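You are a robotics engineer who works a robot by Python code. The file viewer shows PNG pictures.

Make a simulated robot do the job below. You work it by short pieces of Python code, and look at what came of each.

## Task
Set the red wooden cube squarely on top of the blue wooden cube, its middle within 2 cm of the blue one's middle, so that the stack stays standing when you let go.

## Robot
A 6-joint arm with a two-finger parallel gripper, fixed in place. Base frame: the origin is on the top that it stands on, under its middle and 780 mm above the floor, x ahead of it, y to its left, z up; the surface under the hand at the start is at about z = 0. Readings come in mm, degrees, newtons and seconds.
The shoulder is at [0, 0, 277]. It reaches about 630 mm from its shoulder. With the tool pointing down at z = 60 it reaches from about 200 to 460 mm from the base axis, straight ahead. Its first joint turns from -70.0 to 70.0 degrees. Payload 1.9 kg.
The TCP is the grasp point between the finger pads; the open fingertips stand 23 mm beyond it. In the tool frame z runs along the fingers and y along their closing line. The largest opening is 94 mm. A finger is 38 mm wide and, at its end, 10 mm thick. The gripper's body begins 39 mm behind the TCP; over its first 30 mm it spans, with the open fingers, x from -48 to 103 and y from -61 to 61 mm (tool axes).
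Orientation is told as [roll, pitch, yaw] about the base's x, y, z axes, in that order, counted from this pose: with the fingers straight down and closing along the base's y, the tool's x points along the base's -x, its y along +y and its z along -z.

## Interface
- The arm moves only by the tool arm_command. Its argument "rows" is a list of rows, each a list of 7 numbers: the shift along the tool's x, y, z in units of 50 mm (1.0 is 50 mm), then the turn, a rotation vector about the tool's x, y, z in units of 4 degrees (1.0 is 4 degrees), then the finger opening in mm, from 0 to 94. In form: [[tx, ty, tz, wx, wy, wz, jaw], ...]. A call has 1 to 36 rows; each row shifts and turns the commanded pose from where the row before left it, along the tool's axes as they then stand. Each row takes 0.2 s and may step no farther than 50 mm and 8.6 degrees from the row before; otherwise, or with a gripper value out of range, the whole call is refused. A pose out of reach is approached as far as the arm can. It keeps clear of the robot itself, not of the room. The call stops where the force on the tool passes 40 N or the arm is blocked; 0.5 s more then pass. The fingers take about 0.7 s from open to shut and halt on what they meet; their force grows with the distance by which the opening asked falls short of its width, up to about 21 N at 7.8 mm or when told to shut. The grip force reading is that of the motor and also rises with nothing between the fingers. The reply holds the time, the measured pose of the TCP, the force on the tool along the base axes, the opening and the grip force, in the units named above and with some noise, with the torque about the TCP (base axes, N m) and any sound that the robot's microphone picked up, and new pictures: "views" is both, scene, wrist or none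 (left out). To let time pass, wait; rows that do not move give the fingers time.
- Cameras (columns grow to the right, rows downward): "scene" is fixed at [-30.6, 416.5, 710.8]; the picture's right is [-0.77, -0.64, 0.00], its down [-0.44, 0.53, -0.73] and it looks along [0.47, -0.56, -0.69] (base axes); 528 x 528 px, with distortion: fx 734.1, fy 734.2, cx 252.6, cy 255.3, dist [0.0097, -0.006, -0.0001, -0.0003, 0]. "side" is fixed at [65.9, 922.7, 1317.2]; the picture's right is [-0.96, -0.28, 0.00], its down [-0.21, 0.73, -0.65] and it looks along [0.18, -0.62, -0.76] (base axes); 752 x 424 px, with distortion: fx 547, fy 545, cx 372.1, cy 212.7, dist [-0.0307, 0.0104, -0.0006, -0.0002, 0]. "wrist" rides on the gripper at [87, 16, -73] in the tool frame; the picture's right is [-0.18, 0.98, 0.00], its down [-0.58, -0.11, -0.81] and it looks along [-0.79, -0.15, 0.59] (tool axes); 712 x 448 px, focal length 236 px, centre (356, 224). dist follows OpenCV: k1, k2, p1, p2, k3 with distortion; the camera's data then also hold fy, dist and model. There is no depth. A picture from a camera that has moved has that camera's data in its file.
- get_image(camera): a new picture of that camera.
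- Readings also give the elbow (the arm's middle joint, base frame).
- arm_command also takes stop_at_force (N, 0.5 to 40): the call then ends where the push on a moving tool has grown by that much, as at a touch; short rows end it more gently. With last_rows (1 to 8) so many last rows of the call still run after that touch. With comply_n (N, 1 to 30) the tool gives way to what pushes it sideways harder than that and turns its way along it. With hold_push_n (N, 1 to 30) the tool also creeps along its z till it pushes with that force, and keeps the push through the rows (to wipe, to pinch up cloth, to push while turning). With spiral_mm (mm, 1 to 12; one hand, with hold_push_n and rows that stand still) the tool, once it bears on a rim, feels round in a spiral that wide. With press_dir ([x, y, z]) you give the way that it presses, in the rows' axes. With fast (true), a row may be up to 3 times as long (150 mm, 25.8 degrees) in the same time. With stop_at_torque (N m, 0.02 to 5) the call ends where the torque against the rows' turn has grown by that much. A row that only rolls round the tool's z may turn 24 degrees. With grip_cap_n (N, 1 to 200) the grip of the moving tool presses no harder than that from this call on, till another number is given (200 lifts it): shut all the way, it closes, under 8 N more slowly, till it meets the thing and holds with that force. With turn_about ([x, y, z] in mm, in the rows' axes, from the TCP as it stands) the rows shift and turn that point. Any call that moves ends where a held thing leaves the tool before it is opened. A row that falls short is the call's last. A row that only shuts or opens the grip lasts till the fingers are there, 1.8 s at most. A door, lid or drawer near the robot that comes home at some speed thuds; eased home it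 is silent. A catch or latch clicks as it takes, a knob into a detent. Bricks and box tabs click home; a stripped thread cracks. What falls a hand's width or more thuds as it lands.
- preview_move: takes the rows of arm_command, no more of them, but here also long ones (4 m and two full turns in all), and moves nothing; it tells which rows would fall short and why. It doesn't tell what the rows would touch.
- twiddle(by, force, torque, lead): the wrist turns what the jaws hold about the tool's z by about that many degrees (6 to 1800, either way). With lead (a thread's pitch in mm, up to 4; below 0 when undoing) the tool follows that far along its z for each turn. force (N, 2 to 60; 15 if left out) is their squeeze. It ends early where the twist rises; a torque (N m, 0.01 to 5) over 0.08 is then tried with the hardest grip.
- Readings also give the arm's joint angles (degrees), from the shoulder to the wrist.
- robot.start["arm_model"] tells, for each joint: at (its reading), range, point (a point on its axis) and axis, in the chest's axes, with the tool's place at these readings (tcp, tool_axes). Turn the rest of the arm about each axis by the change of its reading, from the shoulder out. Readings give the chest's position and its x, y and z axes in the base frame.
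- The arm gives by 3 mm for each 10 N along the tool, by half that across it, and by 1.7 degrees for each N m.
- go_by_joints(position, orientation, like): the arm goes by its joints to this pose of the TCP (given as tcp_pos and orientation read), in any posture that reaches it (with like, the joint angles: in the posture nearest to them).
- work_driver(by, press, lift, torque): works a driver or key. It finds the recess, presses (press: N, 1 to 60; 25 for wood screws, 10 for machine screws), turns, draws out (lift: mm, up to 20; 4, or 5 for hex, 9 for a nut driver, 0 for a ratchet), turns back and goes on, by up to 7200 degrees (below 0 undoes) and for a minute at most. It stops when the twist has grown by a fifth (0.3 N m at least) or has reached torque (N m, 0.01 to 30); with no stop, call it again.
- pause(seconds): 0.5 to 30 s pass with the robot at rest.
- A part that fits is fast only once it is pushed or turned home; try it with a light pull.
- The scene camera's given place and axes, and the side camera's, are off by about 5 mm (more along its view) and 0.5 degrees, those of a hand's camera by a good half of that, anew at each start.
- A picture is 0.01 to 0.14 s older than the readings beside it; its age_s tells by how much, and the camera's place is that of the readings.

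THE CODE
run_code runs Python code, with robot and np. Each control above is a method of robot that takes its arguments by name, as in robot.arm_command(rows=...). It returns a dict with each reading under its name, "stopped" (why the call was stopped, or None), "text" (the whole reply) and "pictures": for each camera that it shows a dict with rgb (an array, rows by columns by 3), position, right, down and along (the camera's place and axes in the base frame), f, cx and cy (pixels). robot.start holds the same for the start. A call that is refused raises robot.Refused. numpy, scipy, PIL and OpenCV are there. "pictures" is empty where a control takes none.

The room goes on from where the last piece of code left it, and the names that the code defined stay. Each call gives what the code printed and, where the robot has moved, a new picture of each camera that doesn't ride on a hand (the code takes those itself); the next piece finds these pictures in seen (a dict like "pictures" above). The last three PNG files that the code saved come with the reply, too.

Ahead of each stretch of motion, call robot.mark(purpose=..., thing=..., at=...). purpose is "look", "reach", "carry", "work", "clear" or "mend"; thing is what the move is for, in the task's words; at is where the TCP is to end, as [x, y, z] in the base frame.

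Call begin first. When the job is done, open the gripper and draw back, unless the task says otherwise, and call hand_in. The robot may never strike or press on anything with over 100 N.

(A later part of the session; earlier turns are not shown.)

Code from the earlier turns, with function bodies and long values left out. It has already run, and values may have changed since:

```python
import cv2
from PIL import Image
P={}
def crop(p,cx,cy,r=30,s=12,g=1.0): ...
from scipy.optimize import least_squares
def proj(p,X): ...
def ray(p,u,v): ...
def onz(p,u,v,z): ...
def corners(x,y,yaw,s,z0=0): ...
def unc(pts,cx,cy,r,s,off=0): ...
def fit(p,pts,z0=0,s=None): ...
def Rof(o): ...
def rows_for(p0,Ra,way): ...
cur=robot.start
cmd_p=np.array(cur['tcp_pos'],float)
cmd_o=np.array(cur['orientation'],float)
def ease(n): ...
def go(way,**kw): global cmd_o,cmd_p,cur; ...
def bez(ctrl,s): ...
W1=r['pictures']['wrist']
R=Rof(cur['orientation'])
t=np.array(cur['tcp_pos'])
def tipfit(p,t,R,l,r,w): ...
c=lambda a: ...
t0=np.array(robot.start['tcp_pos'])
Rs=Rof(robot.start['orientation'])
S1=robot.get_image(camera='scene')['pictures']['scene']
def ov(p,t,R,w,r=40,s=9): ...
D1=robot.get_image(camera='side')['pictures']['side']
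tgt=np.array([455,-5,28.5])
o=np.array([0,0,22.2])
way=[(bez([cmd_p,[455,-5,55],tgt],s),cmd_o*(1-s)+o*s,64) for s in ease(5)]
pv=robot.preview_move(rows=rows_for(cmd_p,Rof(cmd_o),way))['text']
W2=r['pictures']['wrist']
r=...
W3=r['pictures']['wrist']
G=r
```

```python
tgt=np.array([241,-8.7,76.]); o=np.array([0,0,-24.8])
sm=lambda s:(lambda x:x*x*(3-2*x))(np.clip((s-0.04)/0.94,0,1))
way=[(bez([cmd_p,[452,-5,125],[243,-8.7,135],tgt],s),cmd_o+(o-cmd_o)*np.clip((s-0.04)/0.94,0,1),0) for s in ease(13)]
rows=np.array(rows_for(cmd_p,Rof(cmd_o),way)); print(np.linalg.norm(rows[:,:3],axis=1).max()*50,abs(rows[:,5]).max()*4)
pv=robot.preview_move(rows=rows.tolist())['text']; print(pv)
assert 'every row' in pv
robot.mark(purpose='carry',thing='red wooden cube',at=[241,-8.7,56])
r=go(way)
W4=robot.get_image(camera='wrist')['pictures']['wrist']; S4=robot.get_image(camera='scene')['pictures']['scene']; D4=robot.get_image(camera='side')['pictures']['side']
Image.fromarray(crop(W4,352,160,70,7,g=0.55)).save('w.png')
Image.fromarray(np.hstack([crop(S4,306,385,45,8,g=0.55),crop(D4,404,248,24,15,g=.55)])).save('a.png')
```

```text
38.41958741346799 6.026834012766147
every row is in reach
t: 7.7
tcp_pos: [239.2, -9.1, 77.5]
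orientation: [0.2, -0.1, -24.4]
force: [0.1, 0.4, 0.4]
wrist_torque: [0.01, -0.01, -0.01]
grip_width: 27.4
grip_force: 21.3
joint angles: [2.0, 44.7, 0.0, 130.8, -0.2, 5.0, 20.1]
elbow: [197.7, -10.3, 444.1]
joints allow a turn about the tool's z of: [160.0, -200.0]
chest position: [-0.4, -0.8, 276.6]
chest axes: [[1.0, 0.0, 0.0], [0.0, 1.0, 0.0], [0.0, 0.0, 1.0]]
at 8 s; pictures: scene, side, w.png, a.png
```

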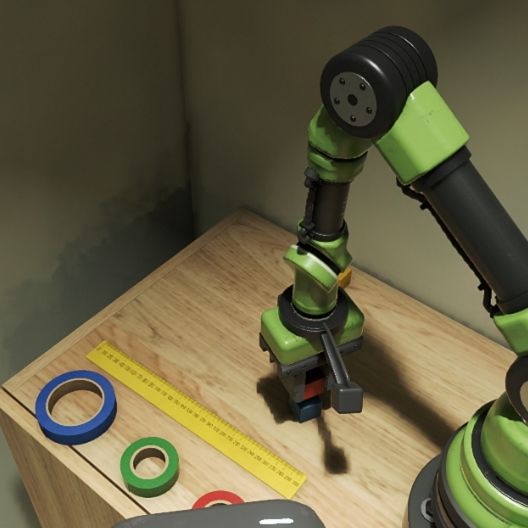

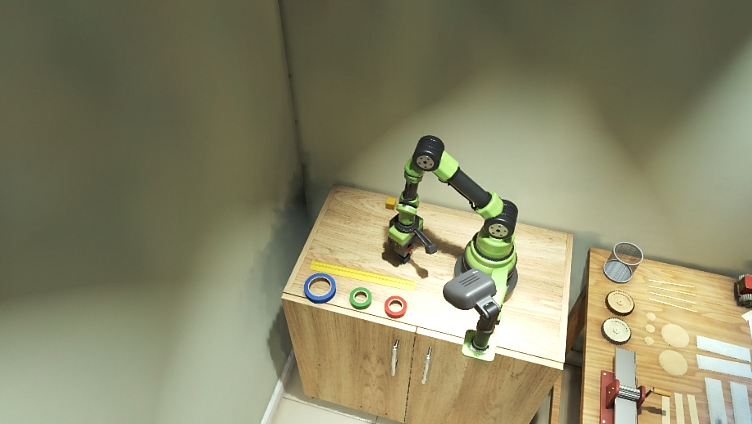

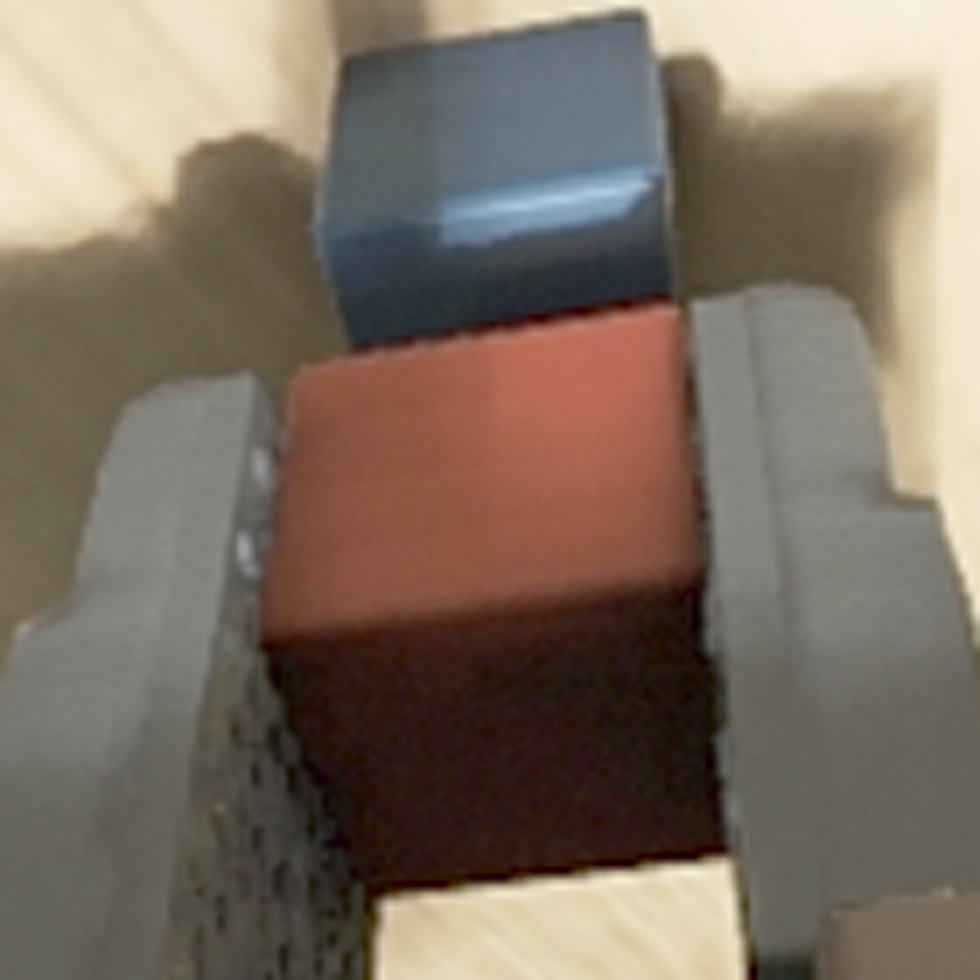

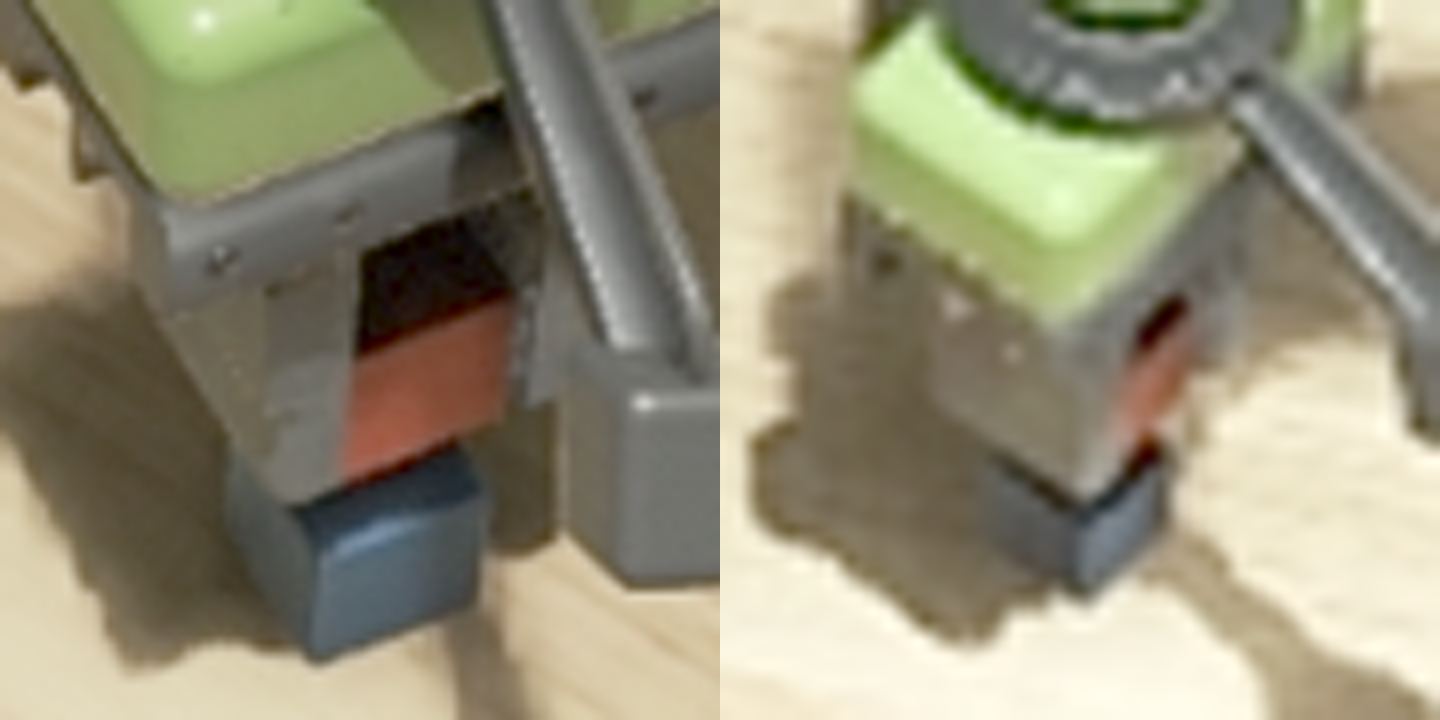

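```python
b4=unc([(340,55),(645,5),(668,170),(317,228)],352,160,70,7)
r4=unc([(293,368),(682,300),(705,585),(260,642),(372,897),(728,855)],352,160,70,7)
lift=W4['position'][2]-W3['position'][2]; print(lift, cur['tcp_pos'][2]-G['tcp_pos'][2])
R=Rof(cur['orientation']); print('tcp from cam',W4['position']-R@[88.3,16.4,-72.7])
def fit2(p,pts,idx,z0=None,s=None):
    f=lambda q:(proj(p,corners(q[0],q[1],q[2],s or q[3],q[4] if z0 is None else z0))[idx]-pts).ravel()
    r=least_squares(f,[238,-5,-25,27,20]); return r.x.round(1),round(np.sqrt(2*r.cost/len(pts)),2)
print('free z',fit2(W4,b4,[6,5,1,2],s=27.3),fit2(W4,r4,[6,5,1,2,3,0],s=27.3))
print('set z',fit2(W4,b4,[6,5,1,2],z0=0),fit2(W4,r4,[6,5,1,2,3,0],z0=lift))
bs=unc([(312,665),(478,597),(488,488),(318,556)],306,385,45,8)
rs=unc([(340,484),(503,420),(514,290),(353,358)],306,385,45,8)
print('scene',fit2(S4,bs,[5,6,2,1],z0=0),fit2(S4,rs[1:3],[6,2],z0=lift,s=27),fit2(S4,rs,[5,6,2,1],z0=lift))
```

```text
46.099999999999994 48.7
tcp from cam [240.05884978  -8.63353999  76.39741954]
free z (array([ 2.339e+02, -4.800e+00, -2.570e+01,  2.680e+01,  1.000e-01]), np.float64(0.38)) (array([233.4,  -4.6, -25.1,  27. ,  46.4]), np.float64(1.09))
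set z (array([234. ,  -4.9, -25.7,  27.3,  20. ]), np.float64(0.38)) (array([233.6,  -4.7, -25.1,  27.4,  20. ]), np.float64(1.09))
scene (array([241.9,  -0.6, -24.9,  26.8,  20. ]), np.float64(0.17)) (array([238.8,   4. , -13.2,  27. ,  20. ]), np.float64(0.61)) (array([ 2.399e+02, -1.000e-01, -2.360e+01,  2.620e+01,  2.000e+01]), np.float64(0.87))
at 8 s; pictures: none, as the robot has not moved
```

```python
o=np.array([0,0,-25.2])
way=[([241.5,-8.9,z],o,0) for z in (72,67.5,63.5,60.5,58.5,57.3,56.5,55.8,55.2,54.6,54.0)]
robot.mark(purpose='carry',thing='red wooden cube',at=[241.5,-8.9,56])
r=go(way,stop_at_force=2.5,views='both')
W5=r['pictures']['wrist'];S5=r['pictures']['scene']
Image.fromarray(np.hstack([crop(S5,306,385,45,8,g=0.55),crop(W5,352,160,72,5,g=.55)])).save('a.png')
```

```text
t: 9.9
tcp_pos: [240.1, -9.8, 57.5]
orientation: [0.1, -0.1, -24.9]
force: [-0.3, 0.2, 1.5]
wrist_torque: [-0.02, 0.0, -0.01]
grip_width: 27.4
grip_force: 21.2
joint angles: [2.2, 49.4, 0.0, 129.3, 2.1, 1.3, 19.9]
elbow: [212.8, -4.7, 425.4]
joints allow a turn about the tool's z of: [190.0, -250.0]
chest position: [-0.4, -0.8, 276.6]
chest axes: [[1.0, 0.0, 0.0], [0.0, 1.0, 0.0], [0.0, 0.0, 1.0]]
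stopped in row 9: the force on the tool changed by as much as was asked; the commanded pose now lies on the row's line, as far along as the tool got
at 10 s; pictures: scene, side, a.png
```

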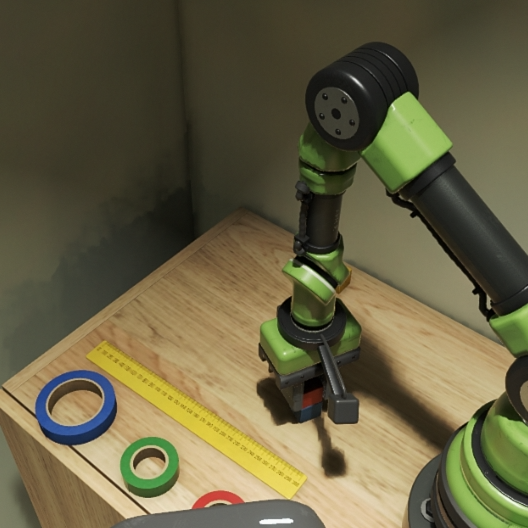

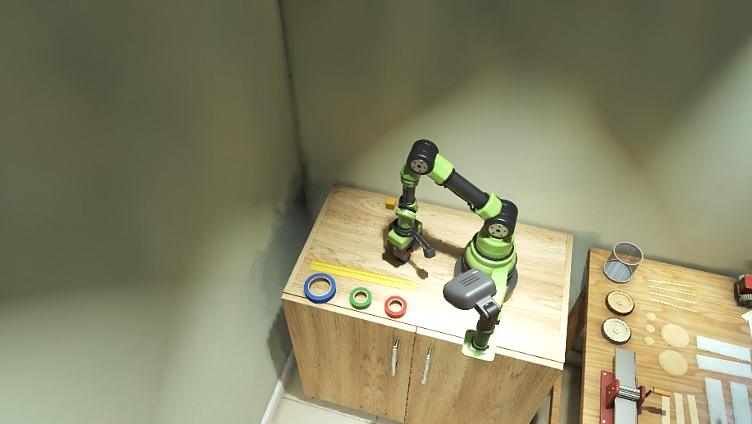

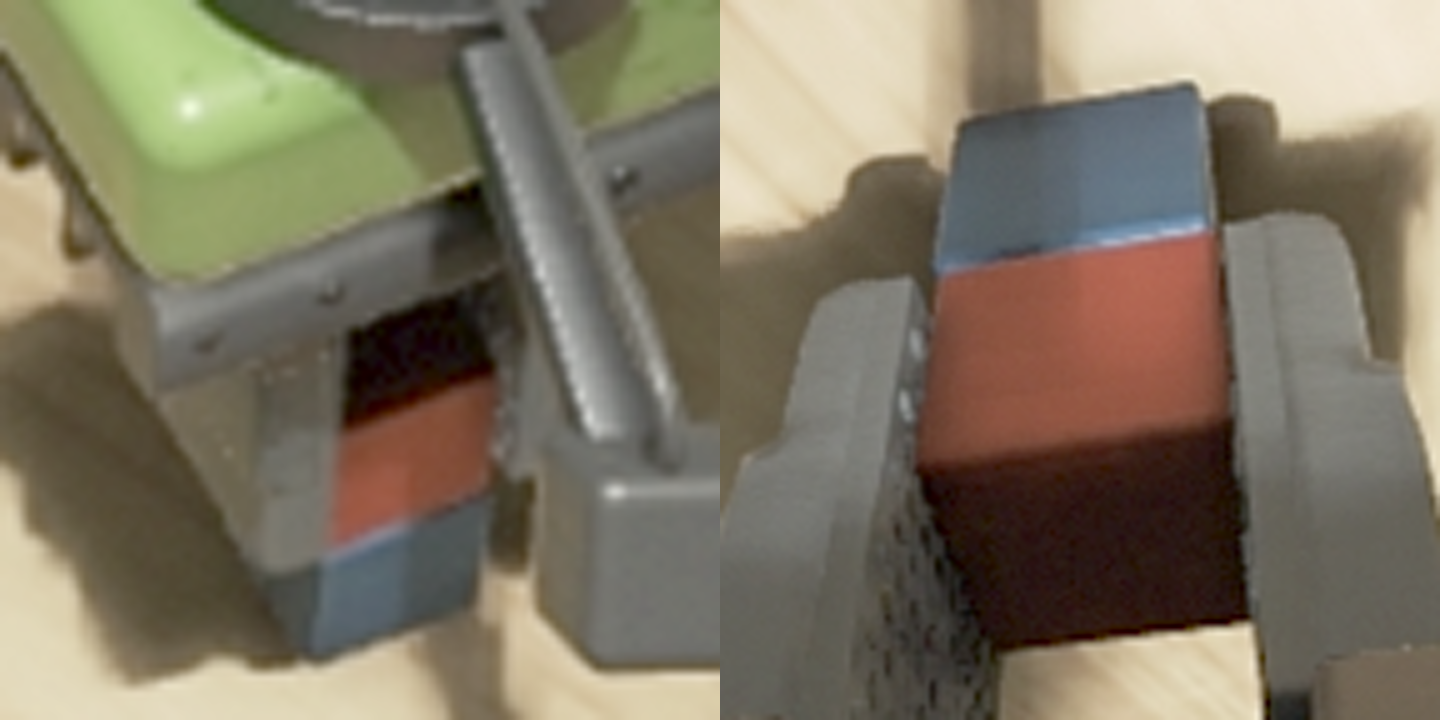

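```python
cmd_p=np.array([241.5,-8.9,56.5])
way=[(cmd_p.copy(),o,66)]+[(cmd_p+[0,0,125*s],o,94) for s in ease(7)]
pv=robot.preview_move(rows=rows_for(cmd_p,Rof(cmd_o),way))['text']; print(pv)
assert 'every row' in pv
robot.mark(purpose='clear',thing='red wooden cube',at=way[-1][0].tolist())
r=go(way)
W6=robot.get_image(camera='wrist')['pictures']['wrist']; S6=robot.get_image(camera='scene')['pictures']['scene']; D6=robot.get_image(camera='side')['pictures']['side']
u,v=proj(W6,[234,-5,27])[0].round().astype(int)
Image.fromarray(np.hstack([crop(S6,306,395,30,10,g=0.7),crop(D6,404,252,20,15,g=.7),crop(W6,u,v,50,6,g=.7)])).save('a.png')
```

```text
every row is in reach
t: 12.2
tcp_pos: [241.2, -10.8, 183.0]
orientation: [0.1, -0.1, -24.9]
force: [-0.3, 0.3, -0.2]
wrist_torque: [-0.05, -0.01, -0.03]
grip_width: 93.9
grip_force: 0.1
joint angles: [2.5, 20.6, 0.0, 127.7, -9.3, 36.7, 12.9]
elbow: [114.0, -7.0, 512.5]
joints allow a turn about the tool's z of: [160.0, -180.0]
chest position: [-0.4, -0.8, 276.6]
chest axes: [[1.0, 0.0, 0.0], [0.0, 1.0, 0.0], [0.0, 0.0, 1.0]]
at 12 s; pictures: scene, side, a.png
```

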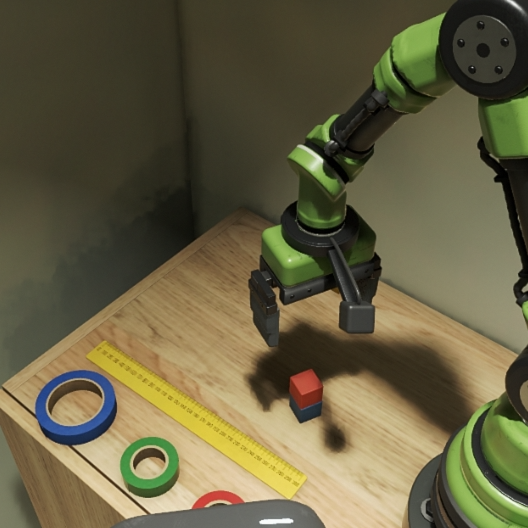

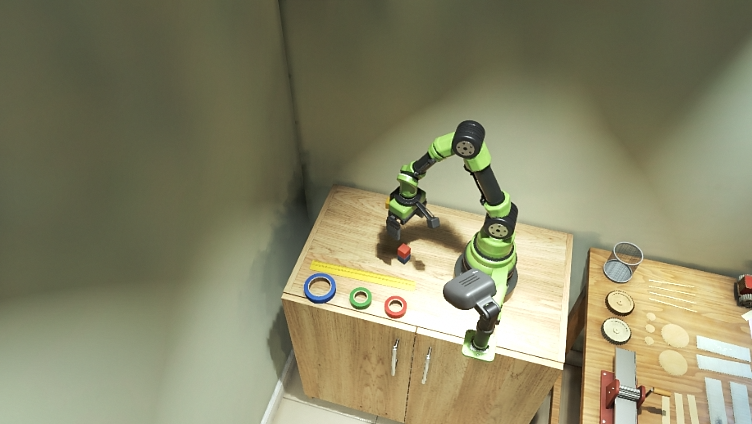

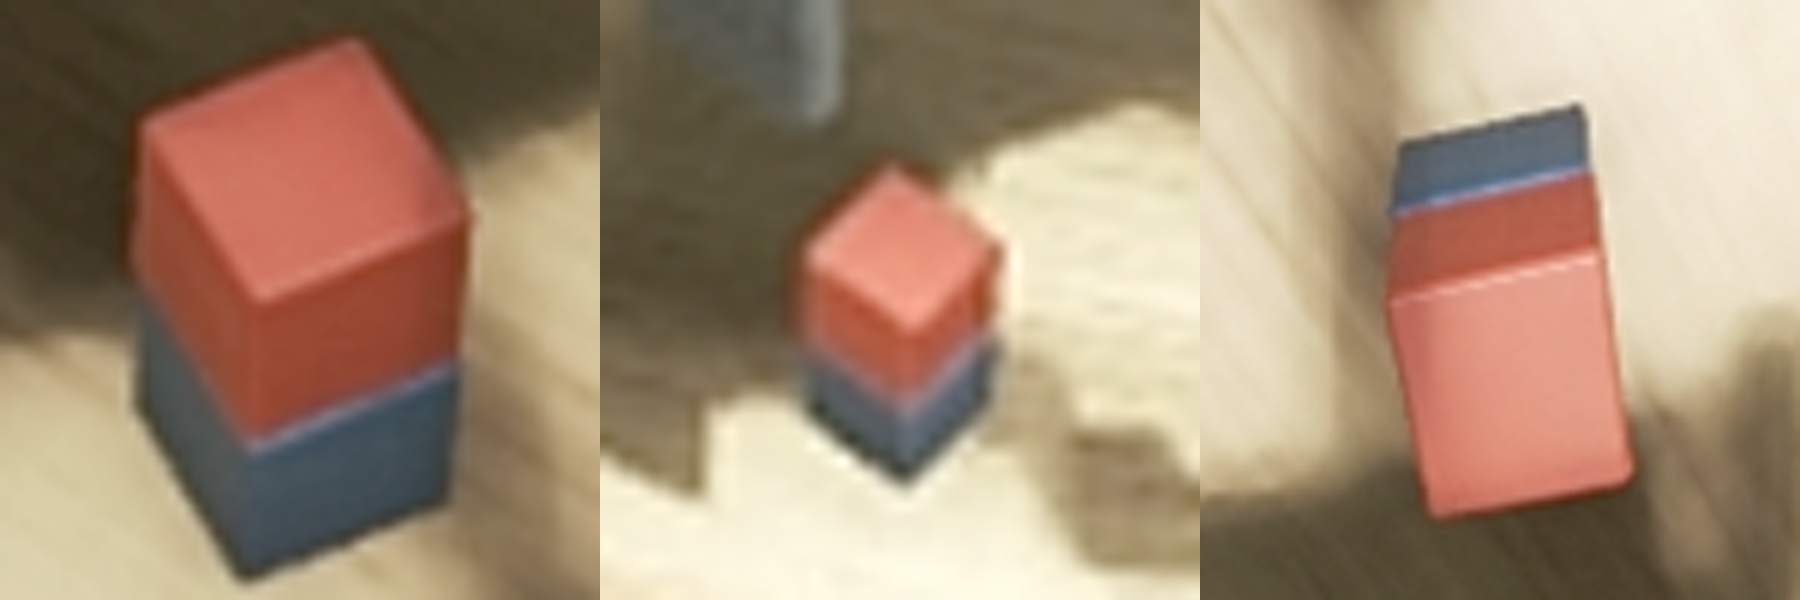

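```python
rf=unc([(142,120),(358,32),(472,212),(258,305),(133,268),(250,447),(460,358)],306,395,30,10)
bf=unc([(133,403),(243,586),(448,503)],306,395,30,10)
print(fit(S6,rf,27),fit(S6,bf,0,27))
W7=robot.get_image(camera='wrist')['pictures']['wrist']
print(proj(W7,[321.7,-198.7,13]))
Image.fromarray(W7['rgb']).save('w.png')
```

```text
(array([ 2.42e+02, -1.00e-01, -2.40e+01,  2.71e+01]), np.float64(0.28)) (array([231.1,  15.1, -25.4,  28. ]), np.float64(0.65))
[[285.86711684 196.91681891]]
at 12 s; pictures: w.png
```

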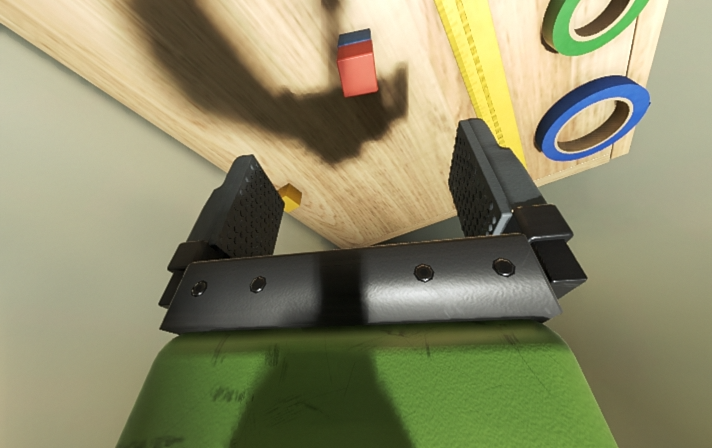

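```python
print(fit2(S6,bf,[4,5,6],z0=0,s=27))
```

```text
(array([241.4,  -0.5, -25.4,  27. ,  20. ]), np.float64(0.23))
at 12 s; pictures: none, as the robot has not moved
```

Request:
hand_in()

```text
Handed in.
```

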